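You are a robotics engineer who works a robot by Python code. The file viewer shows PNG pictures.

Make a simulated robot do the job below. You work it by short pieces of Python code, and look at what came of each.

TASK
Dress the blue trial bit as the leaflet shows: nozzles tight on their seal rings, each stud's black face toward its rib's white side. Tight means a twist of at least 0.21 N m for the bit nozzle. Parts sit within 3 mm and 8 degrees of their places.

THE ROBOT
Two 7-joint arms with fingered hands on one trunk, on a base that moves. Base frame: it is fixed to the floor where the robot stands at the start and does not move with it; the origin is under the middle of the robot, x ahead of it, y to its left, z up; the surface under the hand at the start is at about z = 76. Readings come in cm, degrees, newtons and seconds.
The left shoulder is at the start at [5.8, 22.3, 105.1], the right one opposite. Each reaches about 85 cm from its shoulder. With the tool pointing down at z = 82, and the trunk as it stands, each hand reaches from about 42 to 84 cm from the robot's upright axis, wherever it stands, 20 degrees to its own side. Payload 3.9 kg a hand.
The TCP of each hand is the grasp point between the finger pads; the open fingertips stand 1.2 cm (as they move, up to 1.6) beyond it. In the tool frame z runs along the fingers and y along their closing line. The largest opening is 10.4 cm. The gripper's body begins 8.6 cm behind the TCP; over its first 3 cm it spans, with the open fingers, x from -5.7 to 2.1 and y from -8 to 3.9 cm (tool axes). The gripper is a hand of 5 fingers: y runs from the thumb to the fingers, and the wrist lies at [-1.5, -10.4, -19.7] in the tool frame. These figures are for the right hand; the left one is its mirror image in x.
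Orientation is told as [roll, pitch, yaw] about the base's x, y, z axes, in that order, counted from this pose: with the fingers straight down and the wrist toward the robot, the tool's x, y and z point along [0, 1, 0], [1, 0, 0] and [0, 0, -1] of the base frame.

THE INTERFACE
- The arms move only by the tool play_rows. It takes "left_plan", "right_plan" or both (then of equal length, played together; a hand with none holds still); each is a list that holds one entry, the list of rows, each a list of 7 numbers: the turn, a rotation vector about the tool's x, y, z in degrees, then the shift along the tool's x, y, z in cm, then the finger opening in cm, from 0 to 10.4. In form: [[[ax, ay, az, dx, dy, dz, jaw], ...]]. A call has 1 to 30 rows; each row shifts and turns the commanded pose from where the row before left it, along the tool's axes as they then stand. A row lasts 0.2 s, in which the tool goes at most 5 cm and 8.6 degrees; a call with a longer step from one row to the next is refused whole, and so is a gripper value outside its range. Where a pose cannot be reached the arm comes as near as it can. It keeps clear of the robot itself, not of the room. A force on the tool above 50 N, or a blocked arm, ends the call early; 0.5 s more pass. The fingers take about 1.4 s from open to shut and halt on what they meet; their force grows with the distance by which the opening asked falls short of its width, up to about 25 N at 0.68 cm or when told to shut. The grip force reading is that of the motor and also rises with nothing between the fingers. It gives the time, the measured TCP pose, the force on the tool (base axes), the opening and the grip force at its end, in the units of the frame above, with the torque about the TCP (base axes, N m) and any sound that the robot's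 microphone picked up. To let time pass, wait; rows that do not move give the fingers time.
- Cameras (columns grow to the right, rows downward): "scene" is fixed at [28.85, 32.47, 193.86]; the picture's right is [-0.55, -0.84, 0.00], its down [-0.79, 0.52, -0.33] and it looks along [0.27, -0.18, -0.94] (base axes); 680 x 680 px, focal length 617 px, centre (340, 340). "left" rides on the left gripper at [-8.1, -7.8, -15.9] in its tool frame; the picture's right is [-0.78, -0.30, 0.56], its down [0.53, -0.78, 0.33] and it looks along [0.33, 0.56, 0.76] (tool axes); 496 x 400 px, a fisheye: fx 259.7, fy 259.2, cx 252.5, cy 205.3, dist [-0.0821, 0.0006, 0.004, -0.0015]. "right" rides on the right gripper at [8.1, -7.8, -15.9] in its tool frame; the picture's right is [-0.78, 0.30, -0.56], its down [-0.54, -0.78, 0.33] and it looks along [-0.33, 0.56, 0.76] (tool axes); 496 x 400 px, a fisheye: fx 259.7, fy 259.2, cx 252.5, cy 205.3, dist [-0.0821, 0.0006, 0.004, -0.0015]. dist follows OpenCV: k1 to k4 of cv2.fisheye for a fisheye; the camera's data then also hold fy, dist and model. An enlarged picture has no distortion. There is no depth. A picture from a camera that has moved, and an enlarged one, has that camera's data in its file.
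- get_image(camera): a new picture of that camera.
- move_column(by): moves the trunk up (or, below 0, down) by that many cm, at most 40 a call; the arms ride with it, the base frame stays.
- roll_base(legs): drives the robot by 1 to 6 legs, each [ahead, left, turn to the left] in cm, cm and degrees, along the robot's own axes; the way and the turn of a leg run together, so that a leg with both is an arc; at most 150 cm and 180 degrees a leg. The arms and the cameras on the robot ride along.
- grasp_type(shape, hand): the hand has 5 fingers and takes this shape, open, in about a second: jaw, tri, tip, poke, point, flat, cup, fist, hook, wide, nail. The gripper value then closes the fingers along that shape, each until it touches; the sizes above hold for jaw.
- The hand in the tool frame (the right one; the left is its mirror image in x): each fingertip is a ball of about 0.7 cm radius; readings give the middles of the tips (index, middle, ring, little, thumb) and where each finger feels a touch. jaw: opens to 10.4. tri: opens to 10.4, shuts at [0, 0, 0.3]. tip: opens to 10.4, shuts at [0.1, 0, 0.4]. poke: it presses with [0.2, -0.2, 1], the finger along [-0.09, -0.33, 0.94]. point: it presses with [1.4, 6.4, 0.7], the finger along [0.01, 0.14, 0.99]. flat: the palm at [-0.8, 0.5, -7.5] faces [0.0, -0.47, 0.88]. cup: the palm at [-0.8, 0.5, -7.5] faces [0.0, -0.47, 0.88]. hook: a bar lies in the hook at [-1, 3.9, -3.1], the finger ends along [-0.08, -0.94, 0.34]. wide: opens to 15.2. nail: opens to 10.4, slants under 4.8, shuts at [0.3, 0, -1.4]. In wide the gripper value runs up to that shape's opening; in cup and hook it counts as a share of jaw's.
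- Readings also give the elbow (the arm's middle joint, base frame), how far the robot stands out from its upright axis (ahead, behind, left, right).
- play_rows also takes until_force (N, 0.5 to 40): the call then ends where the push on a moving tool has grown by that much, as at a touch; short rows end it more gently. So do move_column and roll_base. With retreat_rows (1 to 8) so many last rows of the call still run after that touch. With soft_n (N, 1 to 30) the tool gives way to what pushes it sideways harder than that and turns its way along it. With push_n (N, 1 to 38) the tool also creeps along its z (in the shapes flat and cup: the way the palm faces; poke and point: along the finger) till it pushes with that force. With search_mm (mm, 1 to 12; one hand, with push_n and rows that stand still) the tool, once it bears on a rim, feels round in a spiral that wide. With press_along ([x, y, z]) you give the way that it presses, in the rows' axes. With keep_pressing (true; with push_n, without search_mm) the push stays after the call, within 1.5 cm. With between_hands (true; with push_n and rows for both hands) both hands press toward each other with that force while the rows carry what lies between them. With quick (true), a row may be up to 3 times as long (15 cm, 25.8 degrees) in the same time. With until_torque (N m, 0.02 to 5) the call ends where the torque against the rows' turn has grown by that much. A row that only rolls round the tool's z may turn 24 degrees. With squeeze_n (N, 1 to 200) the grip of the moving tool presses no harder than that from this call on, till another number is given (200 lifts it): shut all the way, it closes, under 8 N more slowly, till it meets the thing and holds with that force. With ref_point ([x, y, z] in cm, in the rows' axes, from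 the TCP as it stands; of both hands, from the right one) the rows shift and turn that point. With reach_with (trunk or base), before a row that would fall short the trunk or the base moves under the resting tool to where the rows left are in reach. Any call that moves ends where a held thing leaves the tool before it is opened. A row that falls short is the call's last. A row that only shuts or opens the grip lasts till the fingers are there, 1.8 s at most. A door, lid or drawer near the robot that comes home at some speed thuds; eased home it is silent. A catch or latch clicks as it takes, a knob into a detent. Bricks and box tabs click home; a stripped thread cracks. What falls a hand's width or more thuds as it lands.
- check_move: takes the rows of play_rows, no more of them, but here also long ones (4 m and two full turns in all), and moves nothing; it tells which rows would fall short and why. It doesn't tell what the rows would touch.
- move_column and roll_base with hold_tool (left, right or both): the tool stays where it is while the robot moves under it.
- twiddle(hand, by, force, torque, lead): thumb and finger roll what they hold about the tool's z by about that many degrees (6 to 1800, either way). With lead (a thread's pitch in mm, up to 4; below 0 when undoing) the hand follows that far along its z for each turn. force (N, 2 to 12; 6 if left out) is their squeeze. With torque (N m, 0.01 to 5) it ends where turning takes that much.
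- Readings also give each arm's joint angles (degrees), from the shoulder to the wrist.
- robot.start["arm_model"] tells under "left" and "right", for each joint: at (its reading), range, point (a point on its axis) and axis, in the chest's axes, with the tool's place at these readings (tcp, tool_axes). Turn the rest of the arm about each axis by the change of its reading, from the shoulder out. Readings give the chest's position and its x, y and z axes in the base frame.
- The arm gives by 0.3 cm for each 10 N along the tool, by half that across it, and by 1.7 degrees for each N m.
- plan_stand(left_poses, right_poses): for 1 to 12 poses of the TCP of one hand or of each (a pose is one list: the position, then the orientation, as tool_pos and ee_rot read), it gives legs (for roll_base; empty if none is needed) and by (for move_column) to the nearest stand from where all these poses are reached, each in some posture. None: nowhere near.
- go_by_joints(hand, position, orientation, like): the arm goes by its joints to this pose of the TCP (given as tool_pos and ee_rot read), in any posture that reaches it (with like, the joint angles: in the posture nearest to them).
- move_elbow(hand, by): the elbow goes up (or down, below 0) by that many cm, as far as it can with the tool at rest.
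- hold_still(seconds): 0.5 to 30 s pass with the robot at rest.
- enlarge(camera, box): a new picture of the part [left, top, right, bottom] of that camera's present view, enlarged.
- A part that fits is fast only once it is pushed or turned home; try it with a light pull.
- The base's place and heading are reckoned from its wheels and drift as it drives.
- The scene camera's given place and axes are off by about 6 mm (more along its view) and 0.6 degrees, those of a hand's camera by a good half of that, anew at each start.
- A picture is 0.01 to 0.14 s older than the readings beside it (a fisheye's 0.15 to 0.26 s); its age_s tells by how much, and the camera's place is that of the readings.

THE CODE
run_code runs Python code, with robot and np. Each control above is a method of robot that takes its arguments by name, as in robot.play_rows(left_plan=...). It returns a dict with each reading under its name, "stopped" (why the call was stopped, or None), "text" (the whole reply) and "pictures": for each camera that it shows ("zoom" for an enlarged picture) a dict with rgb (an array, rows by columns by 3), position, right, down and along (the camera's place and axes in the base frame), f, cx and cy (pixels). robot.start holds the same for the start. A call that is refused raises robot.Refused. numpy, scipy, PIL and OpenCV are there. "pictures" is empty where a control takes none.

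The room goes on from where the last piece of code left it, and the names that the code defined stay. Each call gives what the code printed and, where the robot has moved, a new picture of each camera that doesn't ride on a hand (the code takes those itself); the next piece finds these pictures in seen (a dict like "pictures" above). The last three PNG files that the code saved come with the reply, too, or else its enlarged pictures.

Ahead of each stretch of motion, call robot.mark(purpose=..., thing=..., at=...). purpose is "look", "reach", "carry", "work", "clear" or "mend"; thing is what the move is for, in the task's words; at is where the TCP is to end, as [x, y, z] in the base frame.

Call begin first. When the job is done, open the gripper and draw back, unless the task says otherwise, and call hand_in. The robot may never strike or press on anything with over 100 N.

Request:
begin()

```text
The code runs in /workdir/runs/start0.
clock: 0.0
left_tool_pos: [42.94, 23.43, 115.4]
left_ee_rot: [-0.2, 0.0, 0.0]
left_force: [-0.4, -1.1, -0.4]
left_ft_torque: [-0.01, 0.01, -0.02]
left_opening: 10.39
left_grip_force: 0.0
left_shape: jaw
left_fingertips: [[-0.57, 5.75, 0.29], [1.17, 5.91, 0.3], [2.84, 5.99, 0.01], [4.28, 5.68, -1.92], [0.0, -5.86, 0.21]]
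left_joint angles: [121.6, 49.6, -54.9, 108.2, 87.7, -115.2, 55.1]
left_elbow: [26.2, 46.43, 114.5]
right_tool_pos: [46.32, -11.48, 114.64]
right_ee_rot: [0.1, 0.1, 0.0]
right_force: [-0.7, 0.6, 0.3]
right_ft_torque: [0.0, 0.0, -0.01]
right_opening: 10.34
right_grip_force: 0.1
right_shape: jaw
right_fingertips: [[0.52, 5.78, 0.23], [-1.15, 5.97, 0.45], [-2.78, 5.94, -0.03], [-4.26, 5.73, -1.96], [-0.04, -5.86, 0.21]]
right_joint angles: [122.5, 30.9, -61.1, 101.7, -98.3, 113.1, -114.0]
right_elbow: [32.54, -37.44, 117.02]
trunk travel left (down, up): [-17.5, 21.6]
robot x, y, heading: [-0.16, 0.14, 0.0]
stands out: [53.9, 42.4, 54.1, 45.1]
chest position: [2.03, 0.07, 105.73]
chest axes: [[0.9857, -0.0001, -0.1683], [0.0, 1.0, -0.0006], [0.1683, 0.0006, 0.9857]]
at 0 s; pictures: scene
```

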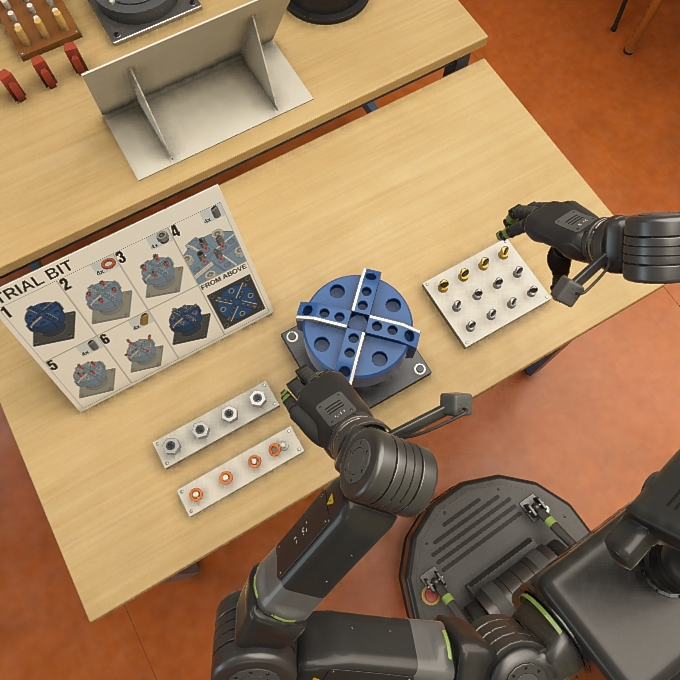

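```python
from PIL import Image
import cv2, os
print(robot.start.keys())
print({k:v for k,v in robot.start['pictures']['scene'].items() if k!='rgb'})
def save(p,name):
    Image.fromarray(p['rgb'] if isinstance(p,dict) else p).save(name)
def enl(cam,box,name=None):
    r=robot.enlarge(camera=cam,box=box)
    p=r['pictures']['zoom']
    if name: save(p,name)
    return p
z1=enl('scene',[0,170,280,420],'leaf.png')
z2=enl('scene',[275,255,445,425],'bit.png')
z3=enl('scene',[410,225,560,375],'studs.png')
print(z1['rgb'].shape,{k:v for k,v in z1.items() if k!='rgb'})
print(robot.start['arm_model'])
```

```text
dict_keys(['stopped', 'text', 'clock', 'left_tool_pos', 'left_ee_rot', 'left_force', 'left_ft_torque', 'left_opening', 'left_grip_force', 'left_shape', 'left_fingertips', 'left_joint angles', 'left_elbow', 'right_tool_pos', 'right_ee_rot', 'right_force', 'right_ft_torque', 'right_opening', 'right_grip_force', 'right_shape', 'right_fingertips', 'right_joint angles', 'right_elbow', 'trunk travel left (down, up)', 'robot x, y, heading', 'stands out', 'chest position', 'chest axes', 'pictures', 'arm_model'])
{'position': array([ 28.85,  32.47, 193.86]), 'right': array([-0.5483, -0.8363,  0.    ]), 'down': array([-0.7903,  0.5181, -0.3272]), 'along': array([ 0.2736, -0.1794, -0.945 ]), 'f': 617.2, 'cx': 340.0, 'cy': 340.0, 'age_s': 0.026}
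(680, 680, 3) {'position': array([ 28.85,  32.47, 193.86]), 'right': array([-0.5483, -0.8363,  0.    ]), 'down': array([-0.7903,  0.5181, -0.3272]), 'along': array([ 0.2736, -0.1794, -0.945 ]), 'f': 1498.8, 'cx': 825.7, 'cy': 449.3, 'age_s': 0.026}
{'left': {'at': [121.64, 49.63, -54.93, 108.15, 87.71, -115.23, 55.06], 'range': [[-66.0, 170.0], [-23.0, 147.0], [-147.0, 147.0], [2.0, 144.0], [-164.0, 164.0], [-115.0, 115.0], [-172.0, 172.0]], 'point': [[3.8, 15.29, 0.05], [3.8, 22.24, 0.05], [9.22, 29.73, 3.41], [22.3, 46.14, 12.86], [23.93, 40.08, 20.5], [24.86, 24.83, 34.26], [28.86, 24.83, 30.49]], 'axis': [[0.0001, -1.0, -0.0006], [-0.526, -0.0006, 0.8505], [-0.5508, -0.7617, -0.3412], [0.8029, -0.3718, -0.4661], [-0.0452, 0.7415, -0.6694], [-0.5619, -0.573, -0.5967], [-0.7279, -0.0003, 0.6857]], 'slides': [False, False, False, False, False, False, False], 'tcp': [38.48, 23.33, 16.58], 'tool_axes': [[-0.0004, 1.0, 0.0], [0.9857, 0.0004, 0.1687], [0.1687, 0.0001, -0.9857]]}, 'right': {'at': [122.45, 30.93, -61.13, 101.69, -98.27, 113.14, -114.01], 'range': [[-66.0, 170.0], [-23.0, 147.0], [-147.0, 147.0], [2.0, 144.0], [-164.0, 164.0], [-115.0, 115.0], [-172.0, 172.0]], 'point': [[3.81, -15.42, 0.03], [3.81, -22.37, 0.03], [10.92, -27.42, 4.56], [27.74, -37.71, 16.44], [28.91, -30.29, 22.86], [28.31, -13.03, 34.01], [32.31, -13.02, 30.24]], 'axis': [[0.0001, -1.0, -0.0006], [0.5381, 0.0006, -0.8429], [0.7231, -0.5141, 0.4613], [-0.6803, -0.4146, 0.6044], [-0.0295, 0.8395, 0.5426], [-0.6268, 0.4073, -0.6643], [0.7276, 0.0008, -0.686]], 'slides': [False, False, False, False, False, False, False], 'tcp': [41.92, -11.51, 16.33], 'tool_axes': [[-0.0003, 1.0, 0.0009], [0.9857, 0.0001, 0.1682], [0.1682, 0.0009, -0.9857]]}}
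at 0 s; pictures: leaf.png, bit.png, studs.png
```

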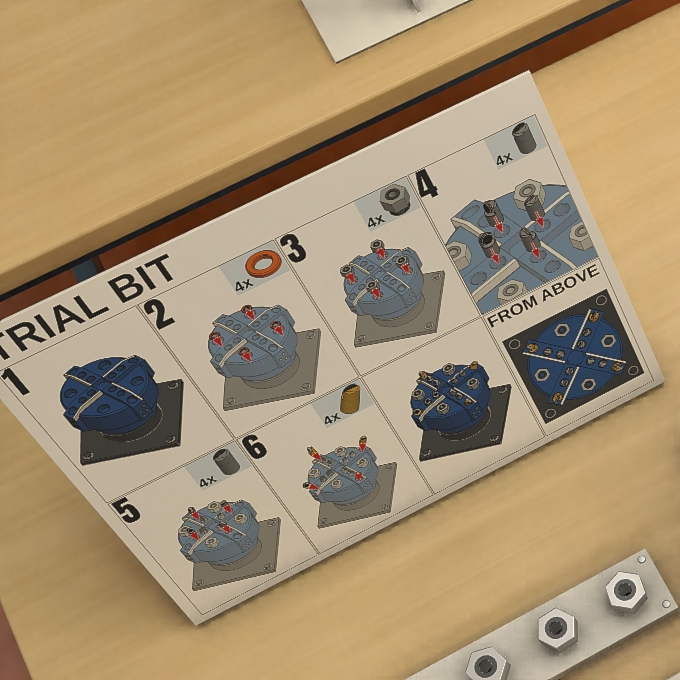

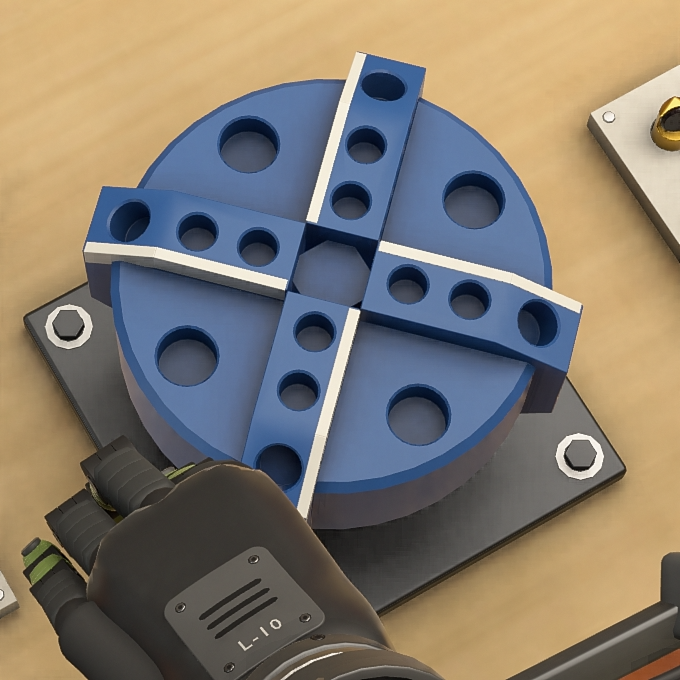

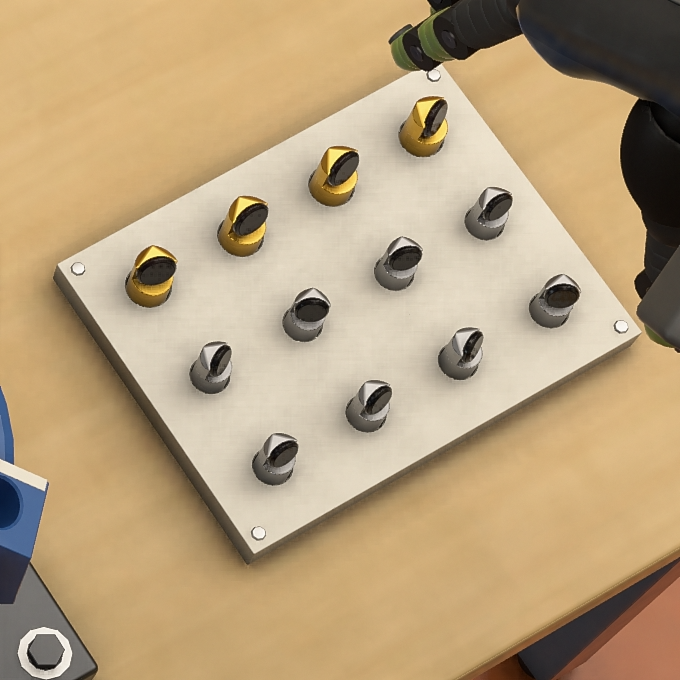

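```python
a=enl('scene',[165,200,280,315],'l4.png')
a=enl('scene',[160,270,275,385],'l7.png')
a=enl('scene',[70,210,200,340],'l23.png')
```

```text
at 0 s; pictures: l4.png, l7.png, l23.png
```

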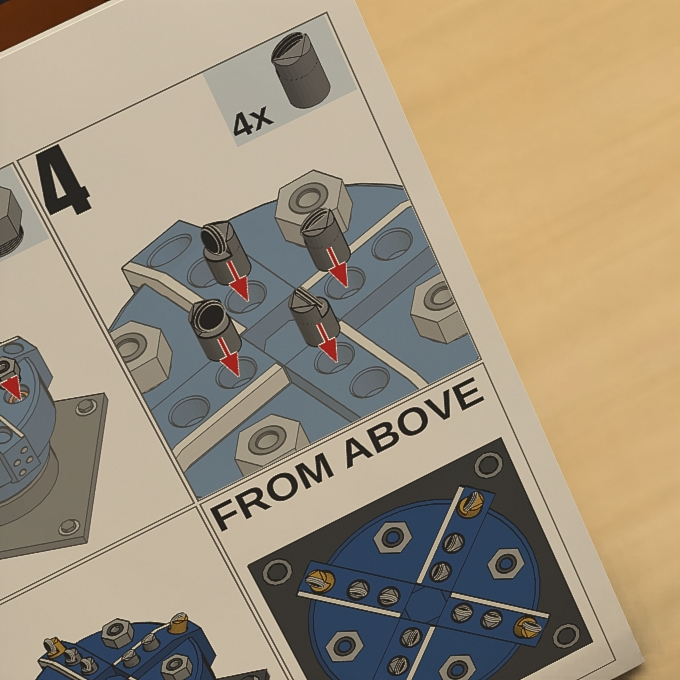

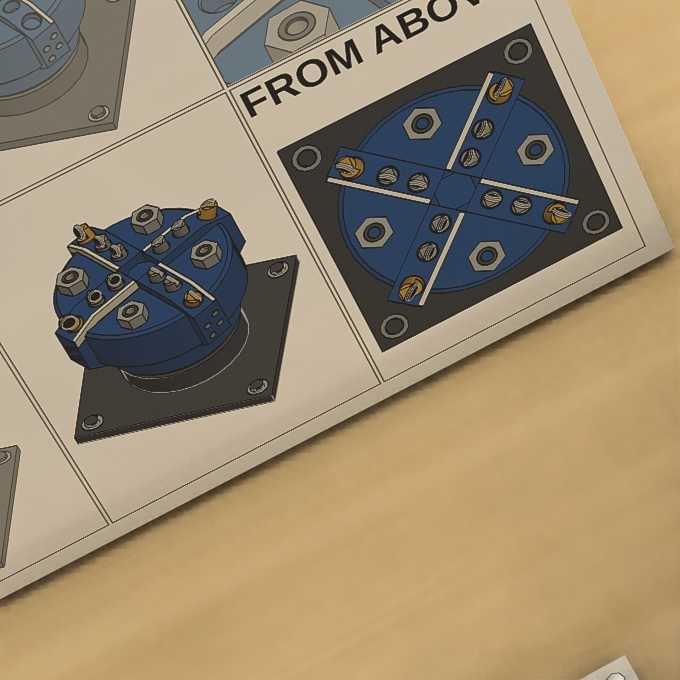

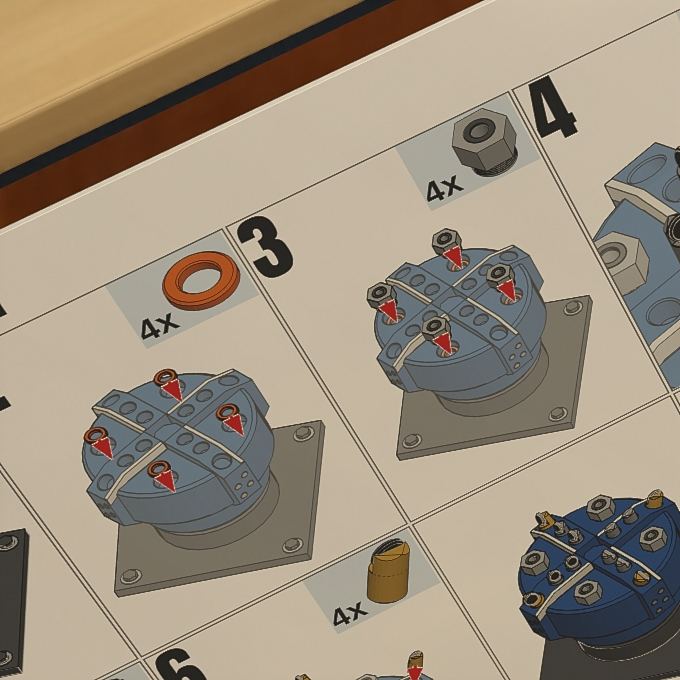

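```python
a=enl('scene',[55,300,180,425],'l56.png')
z4=enl('scene',[145,365,310,530],'trays.png')
a=enl('scene',[220,385,310,475],'trays2.png')
```

```text
at 0 s; pictures: l56.png, trays.png, trays2.png
```

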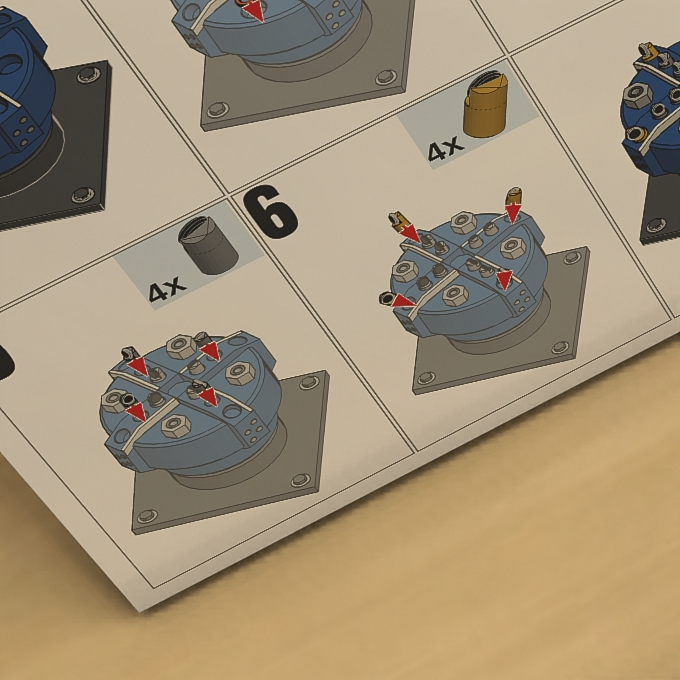

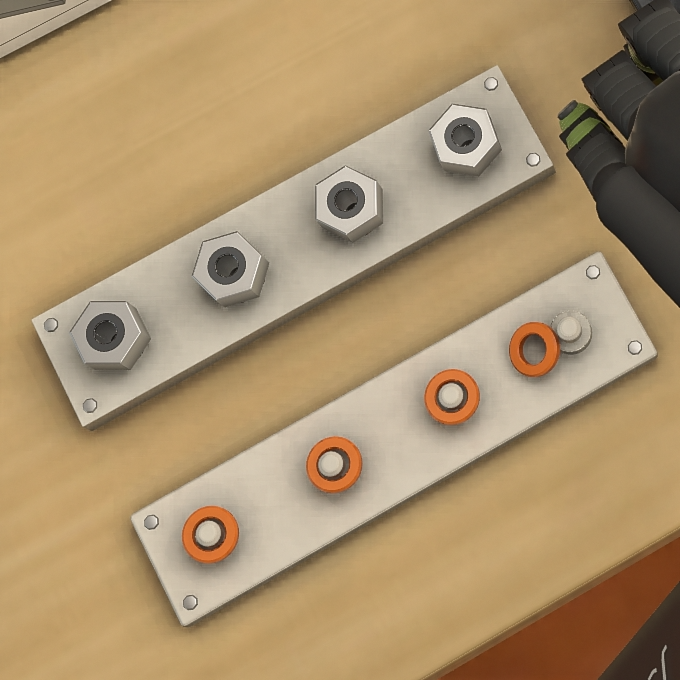

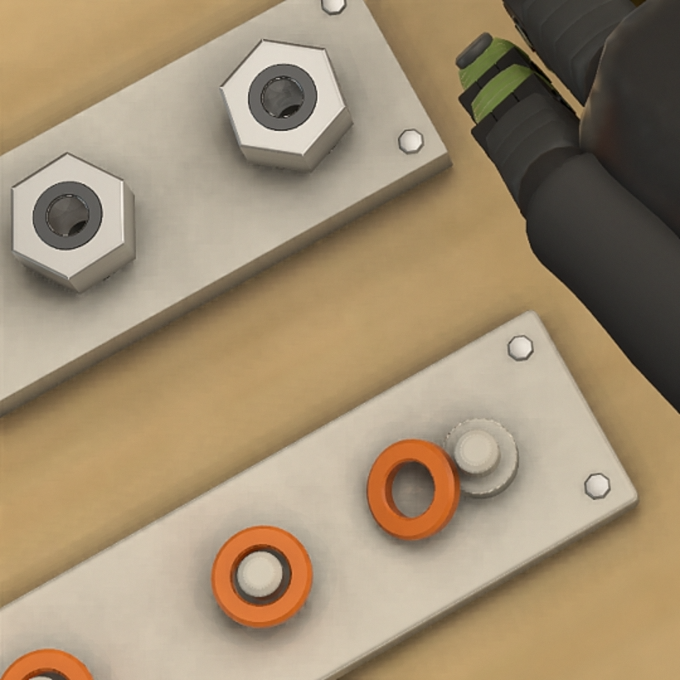

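```python
L0=robot.get_image(camera='left')['pictures']['left']
R0=robot.get_image(camera='right')['pictures']['right']
print({k:v for k,v in L0.items() if k!='rgb'})
print({k:v for k,v in R0.items() if k!='rgb'})
save(cv2.resize(L0['rgb'],None,fx=2,fy=2,interpolation=cv2.INTER_CUBIC),'L0.png')
save(cv2.resize(R0['rgb'],None,fx=2,fy=2,interpolation=cv2.INTER_CUBIC),'R0.png')
```

```text
{'position': array([ 35.06,  15.48, 131.24]), 'right': array([-0.2974, -0.776 , -0.5563]), 'down': array([-0.7771,  0.5353, -0.3312]), 'along': array([ 0.5547,  0.3337, -0.7622]), 'f': 259.7, 'cx': 252.5, 'cy': 205.3, 'fy': 259.2, 'dist': array([-0.0821,  0.0006,  0.004 , -0.0015]), 'model': 'fisheye', 'age_s': 0.16}
{'position': array([ 38.37,  -3.13, 130.36]), 'right': array([ 0.2969, -0.7754,  0.5573]), 'down': array([-0.7776, -0.535 , -0.3302]), 'along': array([ 0.5542, -0.3352, -0.7618]), 'f': 259.7, 'cx': 252.5, 'cy': 205.3, 'fy': 259.2, 'dist': array([-0.0821,  0.0006,  0.004 , -0.0015]), 'model': 'fisheye', 'age_s': 0.193}
at 0 s; pictures: L0.png, R0.png
```

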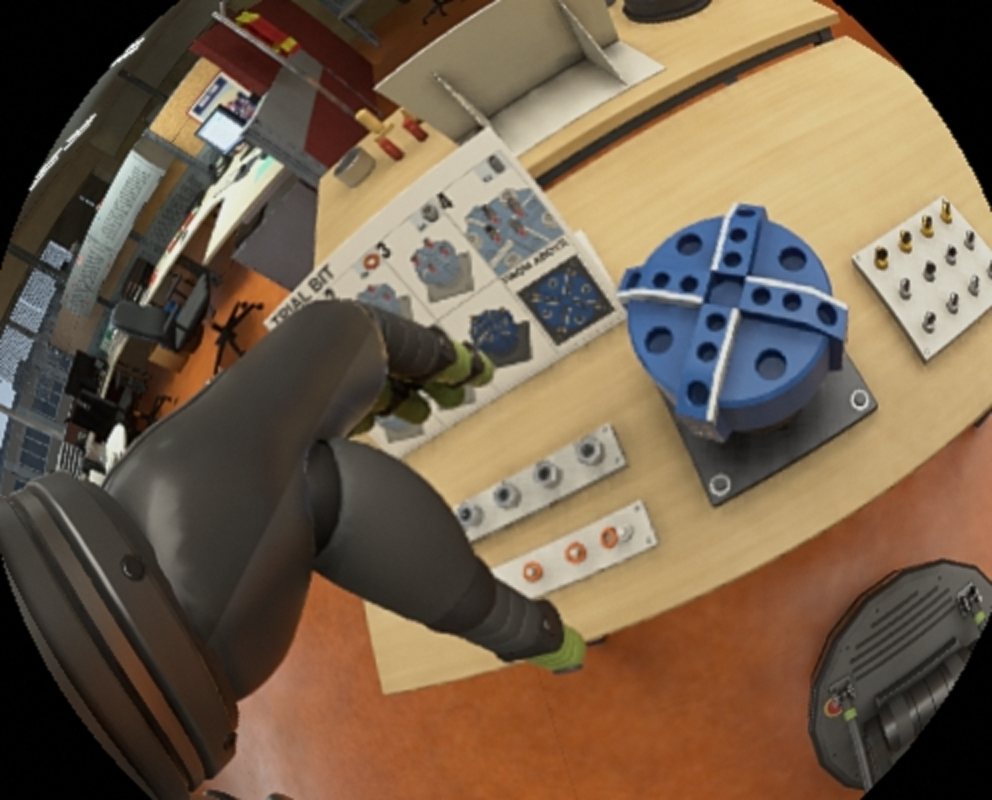

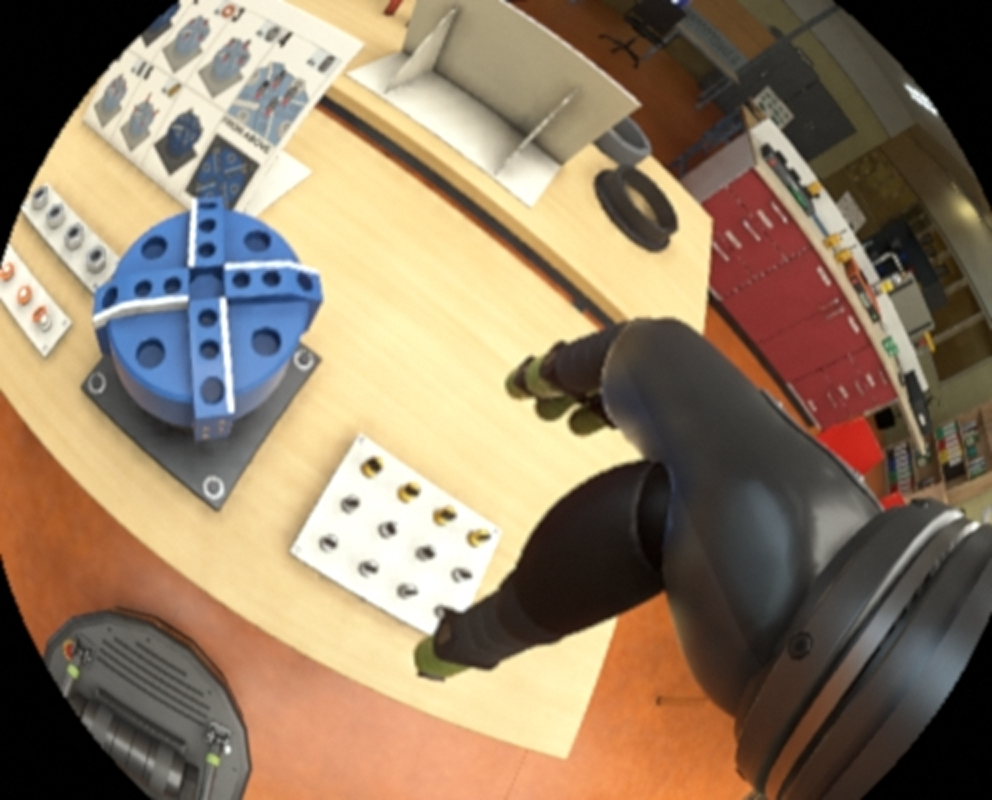

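```python
zLb=enl('left',[300,90,450,240],'zLb.png')
zRb=enl('right',[30,90,190,250],'zRb.png')
zLt=enl('left',[220,195,335,310],'zLt.png')
for z in (zLb,zRb,zLt): print(z['rgb'].shape,{k:v for k,v in z.items() if k!='rgb'})
```

```text
(496, 496, 3) {'position': array([ 35.06,  15.48, 131.24]), 'right': array([-0.2974, -0.776 , -0.5563]), 'down': array([-0.7771,  0.5353, -0.3312]), 'along': array([ 0.5547,  0.3337, -0.7622]), 'f': 487.7, 'cx': -91.4, 'cy': 374.7, 'age_s': 0.16}
(496, 496, 3) {'position': array([ 38.37,  -3.13, 130.36]), 'right': array([ 0.2969, -0.7754,  0.5573]), 'down': array([-0.7776, -0.535 , -0.3302]), 'along': array([ 0.5542, -0.3352, -0.7618]), 'f': 373.1, 'cx': 588.7, 'cy': 350.3, 'age_s': 0.193}
(496, 496, 3) {'position': array([ 35.06,  15.48, 131.24]), 'right': array([-0.2974, -0.776 , -0.5563]), 'down': array([-0.7771,  0.5353, -0.3312]), 'along': array([ 0.5547,  0.3337, -0.7622]), 'f': 996.3, 'cx': 136.6, 'cy': 41.3, 'age_s': 0.16}
at 0 s; pictures: zLb.png, zRb.png, zLt.png
```

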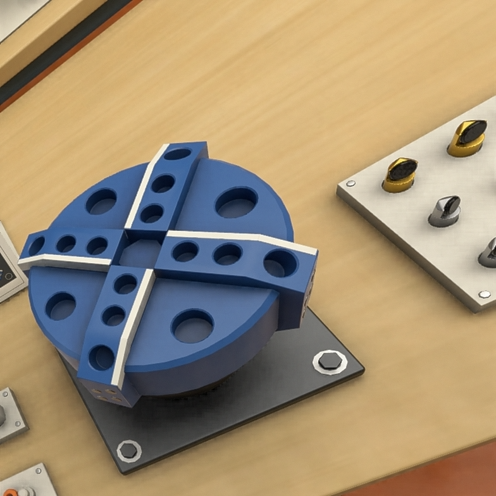

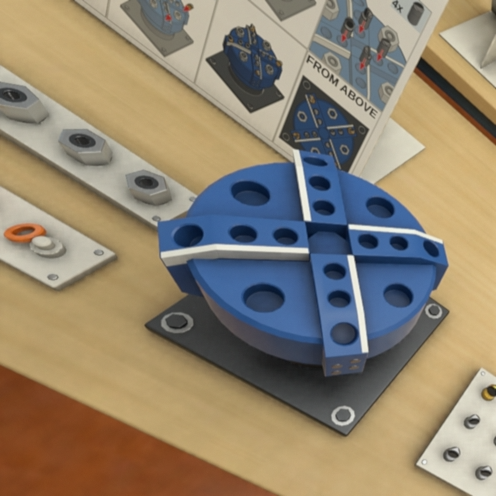

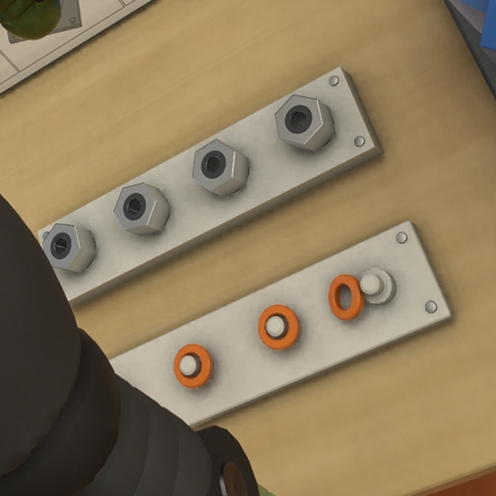

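```python
from scipy.spatial.transform import Rotation as Rot
from scipy.optimize import least_squares
np.set_printoptions(precision=2,suppress=True,linewidth=150)
def camR(p): return np.array([p['right'],p['down'],p['along']])
def ray(p,uv):
    u,v=uv
    x=(u-p['cx'])/p['f']; y=(v-p['cy'])/p.get('fy',p['f'])
    if p.get('model')=='fisheye':
        td=np.hypot(x,y); t=td; k=p['dist']
        for i in range(20):
            t=td/(1+k[0]*t**2+k[1]*t**4+k[2]*t**6+k[3]*t**8)
        d=np.array([x/td*np.sin(t),y/td*np.sin(t),np.cos(t)])
    else: d=np.array([x,y,1.])
    d=camR(p).T@d
    return np.array(p['position'],float),d/np.linalg.norm(d)
def proj(p,X):
    X=np.asarray(X,float)
    c=(X-p['position'])@camR(p).T
    if p.get('model')=='fisheye':
        r=np.hypot(c[...,0],c[...,1]); t=np.arctan2(r,c[...,2]); k=p['dist']
        td=t*(1+k[0]*t**2+k[1]*t**4+k[2]*t**6+k[3]*t**8)
        return np.stack([p['cx']+p['f']*td*c[...,0]/r,p['cy']+p['fy']*td*c[...,1]/r],-1)
    return np.stack([p['cx']+p['f']*c[...,0]/c[...,2],p['cy']+p['f']*c[...,1]/c[...,2]],-1)
def tri(obs):
    A=np.zeros((3,3));b=np.zeros(3);rs=[]
    for p,uv in obs:
        o,d=ray(p,uv);M=np.eye(3)-np.outer(d,d);A+=M;b+=M@o;rs.append((o,M))
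    X=np.linalg.solve(A,b)
    return X,np.array([np.linalg.norm(M@(X-o)) for o,M in rs])
def onz(p,uv,z):
    o,d=ray(p,uv);return o+d*(z-o[2])/d[2]
S=dict(A=(248,144),B=(473,199),C=(418,414),D=(187,355),N1=(350,200),N2=(365,145),N3=(383,86),E1=(407,284),E2=(468,299),E3=(537,322),S1=(314,331),S2=(298,390),S3=(279,466),W1=(258,246),W2=(197,231),W3=(129,220),b1=(69,324),b2=(580,455))
Lp=dict(A=(102,201),B=(236,201),C=(192,325),D=(61,306),N1=(152,212),N2=(163,183),N3=(177,154),E1=(186,251),E2=(227,254),E3=(280,263),S1=(125,283),S2=(113,316),S3=(101,357),W1=(97,245),W2=(66,244),W3=(37,244),b2=(330,360),b3=(129,450))
Rp=dict(W1=(324,207),W2=(319,183),W3=(314,161),N1=(367,241),N2=(398,243),N3=(430,247),E1=(334,271),E2=(338,298),E3=(344,333),S1=(285,235),S2=(243,233),S3=(187,236),A=(380,208),B=(398,294),C=(264,297),D=(250,193),b2=(343,414),b3=(177,321))
H0={}
for k in list(S)+['b3']:
    obs=[(p,d[k]) for p,d in ((z2,S),(zLb,Lp),(zRb,Rp)) if k in d]
    if len(obs)>1:
        X,e=tri(obs);H0[k]=X;print(k,X,e)
for a,b in [((105,331),(61,241)),((227,264),(135,207)),((346,199),(213,164)),((463,134),(298,119)),((331,463),(189,365)),((451,395),(276,326)),((569,326),(371,285)),((534,349),(345,297)),((593,272),(402,237)),((635,347),(431,306)),((491,83),(334,80)),((533,159),(359,141))]:
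    print(tri([(z4,a),(zLt,b)]))
```

```text
A [65.67  8.64 93.52] [0.27 0.49 0.56]
B [57.82  2.01 94.1 ] [0.32 0.36 0.48]
C [51.18  9.56 93.86] [0.22 0.3  0.41]
D [58.89 16.31 93.54] [0.19 0.37 0.47]
N1 [60.37  6.82 95.27] [0.3  0.45 0.58]
N2 [62.19  4.81 95.16] [0.29 0.45 0.56]
N3 [64.29  2.44 94.63] [0.27 0.39 0.49]
E1 [55.83  6.95 95.25] [0.3  0.36 0.49]
E2 [53.78  5.24 95.4 ] [0.31 0.32 0.5 ]
E3 [51.48  3.21 94.79] [0.3  0.25 0.43]
S1 [56.33 11.46 95.23] [0.22 0.37 0.46]
S2 [54.57 13.5  95.05] [0.18 0.31 0.42]
S3 [52.39 15.89 94.37] [0.18 0.35 0.49]
W1 [60.91 11.3  95.09] [0.21 0.41 0.48]
W2 [62.96 13.12 94.96] [0.2  0.42 0.52]
W3 [65.24 15.12 94.37] [0.24 0.54 0.58]
b2 [48.6   0.59 78.51] [0.26 0.26 0.34]
b3 [49.77 18.7  78.12] [0.27 0.27]
(array([62.08, 48.07, 80.15]), array([0.38, 0.38]))
(array([61.58, 42.13, 80.06]), array([0.19, 0.19]))
(array([61.22, 36.13, 80.14]), array([0.21, 0.21]))
(array([60.9 , 30.13, 80.04]), array([0.18, 0.18]))
(array([51.59, 42.74, 78.8 ]), array([0.18, 0.18]))
(array([51.24, 36.75, 78.75]), array([0.16, 0.16]))
(array([50.91, 30.73, 78.63]), array([0.07, 0.07]))
(array([51.08, 32.57, 78.04]), array([0.16, 0.16]))
(array([52.81, 28.43, 77.1 ]), array([0.17, 0.17]))
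(array([48.79, 28.67, 77.15]), array([0.15, 0.15]))
(array([62.91, 27.69, 77.94]), array([0.22, 0.22]))
(array([58.68, 27.98, 77.97]), array([0.19, 0.19]))
at 0 s; pictures: none, as the robot has not moved
```

```python
zSb=enl('scene',[292,262,424,394],'zSb.png')
zLb2=enl('left',[308,98,428,218],'zLb2.png')
zRb2=enl('right',[44,94,168,218],'zRb2.png')
```

```text
at 0 s; pictures: zSb.png, zLb2.png, zRb2.png
```

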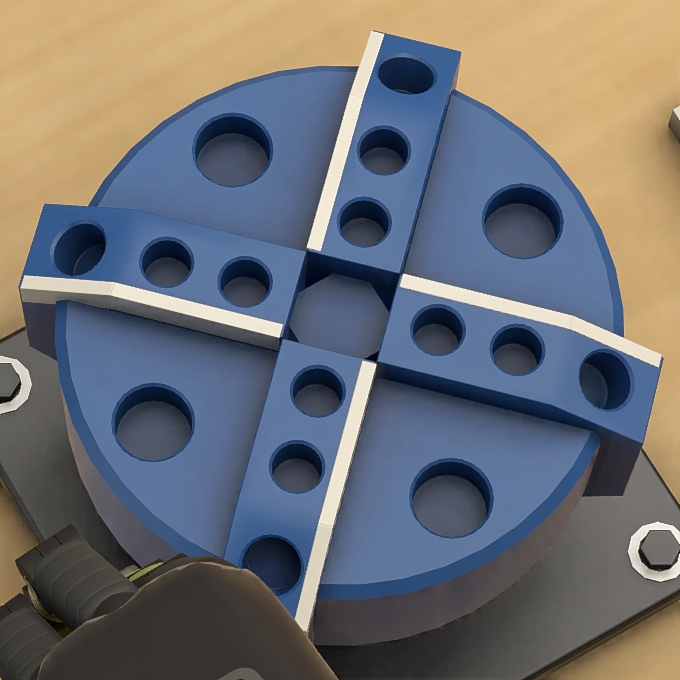

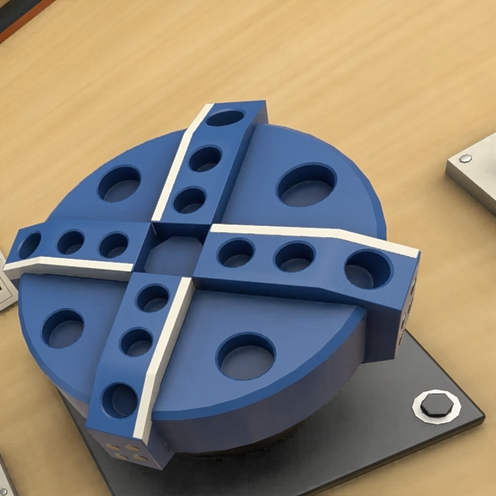

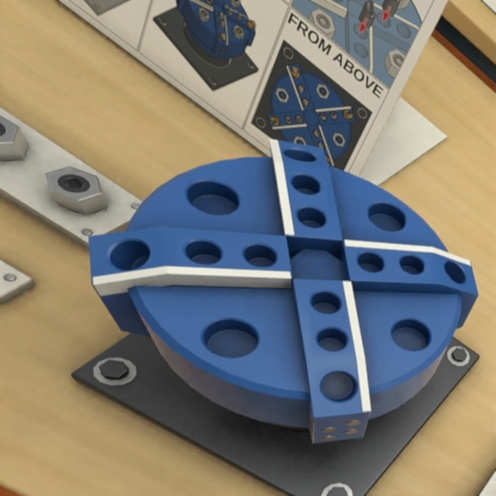

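```python
zSr=enl('scene',[240,420,300,480],'zSr.png')
zLr=enl('left',[275,243,330,298],'zLr.png')
zRr=enl('right',[0,125,50,175],'zRr.png')
```

```text
at 0 s; pictures: zSr.png, zLr.png, zRr.png
```

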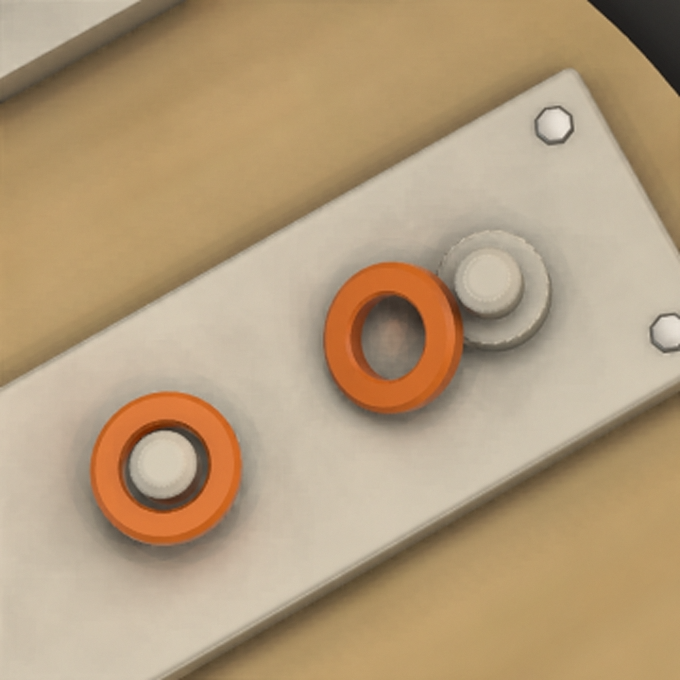

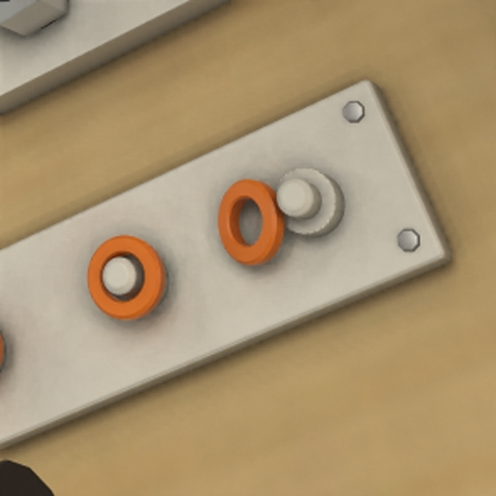

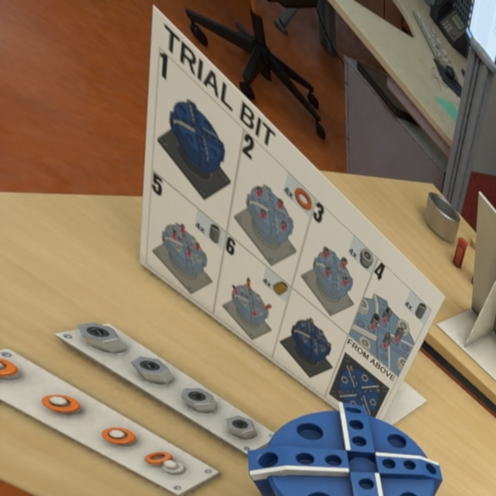

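```python
from scipy.ndimage import map_coordinates, gaussian_filter
CAL={'scene':np.zeros(6),'left':np.zeros(6),'right':np.zeros(6)}
def cor(p,c=None):
    if c is None: c=CAL[p['cam']]
    R=camR(p); U,_,Vt=np.linalg.svd(R); R=U@Vt
    q=dict(p); q['position']=np.array(p['position'])+R.T@c[3:]
    R2=Rot.from_rotvec(np.radians(c[:3])).as_matrix()@R
    q['right'],q['down'],q['along']=R2
    return q
for z in (z1,z2,z3,z4,zSb,zSr): z['cam']='scene'
for z in (zLb,zLt,zLb2,zLr,L0): z['cam']='left'
for z in (zRb,zRb2,zRr,R0): z['cam']='right'
def enl(cam,box,name=None):
    p=robot.enlarge(camera=cam,box=[int(round(b)) for b in box])['pictures']['zoom']; p['cam']=cam
    if name: save(p,name)
    return p
def basis(n):
    n=np.asarray(n,float);n=n/np.linalg.norm(n)
    a=np.cross([0,1,0],n) if abs(n[1])<.9 else np.cross([1,0,0],n); a/=np.linalg.norm(a)
    return a,np.cross(n,a),n
def circ(c,n,r,t):
    a,b,n=basis(n); t=np.asarray(t)
    return np.asarray(c)+r*(np.cos(t)[:,None]*a+np.sin(t)[:,None]*b)
ribs=['N','W','S','E']; noz=['A','D','C','B']
def bitmodel(m):
    cx,cy,yaw,zt,zr,Rn,rn,R1,R2,R3,z3_,tilt,rs=m
    o={}
    for i,k in enumerate(ribs):
        a=np.radians(yaw+90*i); e=np.array([np.cos(a),np.sin(a),0]); c=np.array([cx,cy,0]); ez=np.array([0,0,1.])
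        o[k+'1']=(c+R1*e+zr*ez,ez,rs); o[k+'2']=(c+R2*e+zr*ez,ez,rs)
        t=np.radians(tilt); o[k+'3']=(c+R3*e+z3_*ez,np.cos(t)*ez+np.sin(t)*e,rs)
        a+=np.pi/4; e=np.array([np.cos(a),np.sin(a),0]); o[noz[i]]=(c+Rn*e+zt*ez,ez,rn)
    return o
def edges(p,cnr,w=4,N=36,t=None,sig=0.8,chan=None,sign=0,pc=None):
    c,n,r=cnr
    if t is None: t=np.linspace(0,2*np.pi,N,endpoint=False)
    q=pc or cor(p); uv=proj(q,circ(c,n,r,t)); tg=proj(q,circ(c,n,r,t+.01))-uv; tg/=np.linalg.norm(tg,axis=1)[:,None]
    nr=np.stack([tg[:,1],-tg[:,0]],1); cc=proj(q,c); nr*=np.sign(((uv-cc)*nr).sum(1))[:,None]
    im=p['rgb'].astype(float) if chan is None else chan(p['rgb'].astype(float))[...,None]
    im=gaussian_filter(im,(sig,sig,0))
    s=np.arange(-w,w+.01,.25); out=[]
    for i in range(len(t)):
        P=uv[i]+s[:,None]*nr[i]
        if P.min()<2 or P[:,0].max()>im.shape[1]-3 or P[:,1].max()>im.shape[0]-3: continue
        v=0
        for dt_ in (-1,0,1):
            Q=P+dt_*tg[i]-PIX
            v=v+np.stack([map_coordinates(im[...,k],[Q[:,1],Q[:,0]],order=1) for k in range(im.shape[2])],1)/3
        g=np.gradient(v,axis=0)*4
        g=np.linalg.norm(g,axis=1) if sign==0 else sign*g.sum(1)
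        j=np.argmax(g)
        if 0<j<len(s)-1 and g[j]>2.0:
            d=(g[j-1]-g[j+1])/(2*(g[j-1]-2*g[j]+g[j+1])-1e-9)
            out.append((t[i],*(uv[i]+(s[j]+.25*d)*nr[i]),*nr[i],g[j]))
    return np.array(out).reshape(-1,6)
PIX=0.5
def eres(q,cnr,E):
    uv=proj(q,circ(*cnr,E[:,0])); return ((uv-E[:,1:3])*E[:,3:5]).sum(1)
def draw(p,circs,name,pts=None,sc=2,raw=False):
    q=p if raw else cor(p); im=cv2.resize(p['rgb'],None,fx=sc,fy=sc,interpolation=cv2.INTER_CUBIC)
    for c in circs:
        uv=proj(q,circ(*c,np.linspace(0,2*np.pi,40)))
        for u in uv:
            if abs(u).max()<5000: cv2.circle(im,(int(u[0]*sc),int(u[1]*sc)),1,(255,0,0),-1)
    if pts is not None:
        for u in proj(q,np.array(pts)):
            if abs(u).max()<5000: cv2.drawMarker(im,(int(u[0]*sc),int(u[1]*sc)),(0,255,0),cv2.MARKER_CROSS,9,1)
    if name: save(im,name)
    return im
m0=np.array([58.4,9.1,-48.6,93.8,95.1,7.25,1.28,3.15,5.9,8.9,94.5,20,.83])
PRI={'scene':np.array([.45]*3+[.45,.45,.8]),'left':np.array([.25]*3+[.25]*3),'right':np.array([.25]*3+[.25]*3)}
def f0(x):
    M=bitmodel(x[:13]); r=[]
    for i,(p,d) in enumerate(((z2,S),(zLb,Lp),(zRb,Rp))):
        c=x[13+6*i:19+6*i]; q=cor(p,c)
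        for k in M: r+=list(proj(q,M[k][0])-d[k])
        r+=list(c/PRI[p['cam']])
    r+=[x[6]-1.28,x[11]-20,x[12]-.83]
    return np.array(r)
s=least_squares(f0,np.r_[m0,np.zeros(18)]); BIT=s.x[:13]
for i,k in enumerate(CAL): CAL[k]=s.x[13+6*i:19+6*i]
print(BIT,CAL,np.std(s.fun))
for w in (4,2.5):
    M=bitmodel(BIT); OB=[(p,k,edges(p,M[k],w)) for p in (zSb,zLb2,zRb2) for k in M]
    def f1(x):
        M=bitmodel(x[:13]); C={k:x[13+6*i:19+6*i] for i,k in enumerate(CAL)}; Q={id(p):cor(p,C[p['cam']]) for p in (zSb,zLb2,zRb2)}
        return np.concatenate([eres(Q[id(p)],M[k],E)/1.0 for p,k,E in OB if len(E)]+[C[k]/PRI[k] for k in C])
    s=least_squares(f1,np.r_[BIT,np.concatenate(list(CAL.values()))],loss='soft_l1',f_scale=1); BIT=s.x[:13]
    for i,k in enumerate(CAL): CAL[k]=s.x[13+6*i:19+6*i]
    print(BIT,CAL,np.median(abs(s.fun)))
draw(zSb,bitmodel(BIT).values(),'a.png');draw(zLb2,bitmodel(BIT).values(),'b.png');draw(zRb2,bitmodel(BIT).values(),'c.png');
```

```text
[ 58.18   9.09 -48.58  93.95  95.33   7.15   1.28   3.18   5.86   8.99  94.64  20.     0.83] {'scene': array([-0.16, -0.32, -0.32, -0.2 ,  0.41,  0.54]), 'left': array([ 0.22, -0.1 ,  0.04,  0.17,  0.19,  0.29]), 'right': array([-0.12, -0.05, -0.08,  0.42, -0.13, -0.25])} 0.879269625430329
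[ 58.66   8.35 -48.63  94.18  95.53   7.22   1.34   3.22   5.92   9.    95.04  17.84   0.86] {'scene': array([-1.05, -0.37, -0.41,  0.02,  1.21,  0.11]), 'left': array([-0.72, -0.45,  0.55,  0.25,  0.12,  0.23]), 'right': array([ 0.05,  0.26,  0.07,  1.66, -0.32, -0.18])} 0.8301912995505181
[ 58.62   8.32 -48.65  93.98  95.36   7.25   1.35   3.22   5.94   9.    94.88  17.78   0.86] {'scene': array([-1.04, -0.42, -0.43, -0.04,  1.26,  0.16]), 'left': array([-0.6 , -0.53,  0.44,  0.25,  0.11,  0.21]), 'right': array([ 0.12,  0.23,  0.16,  1.63, -0.27, -0.18])} 0.7402721917141857
at 0 s; pictures: a.png, b.png, c.png
```

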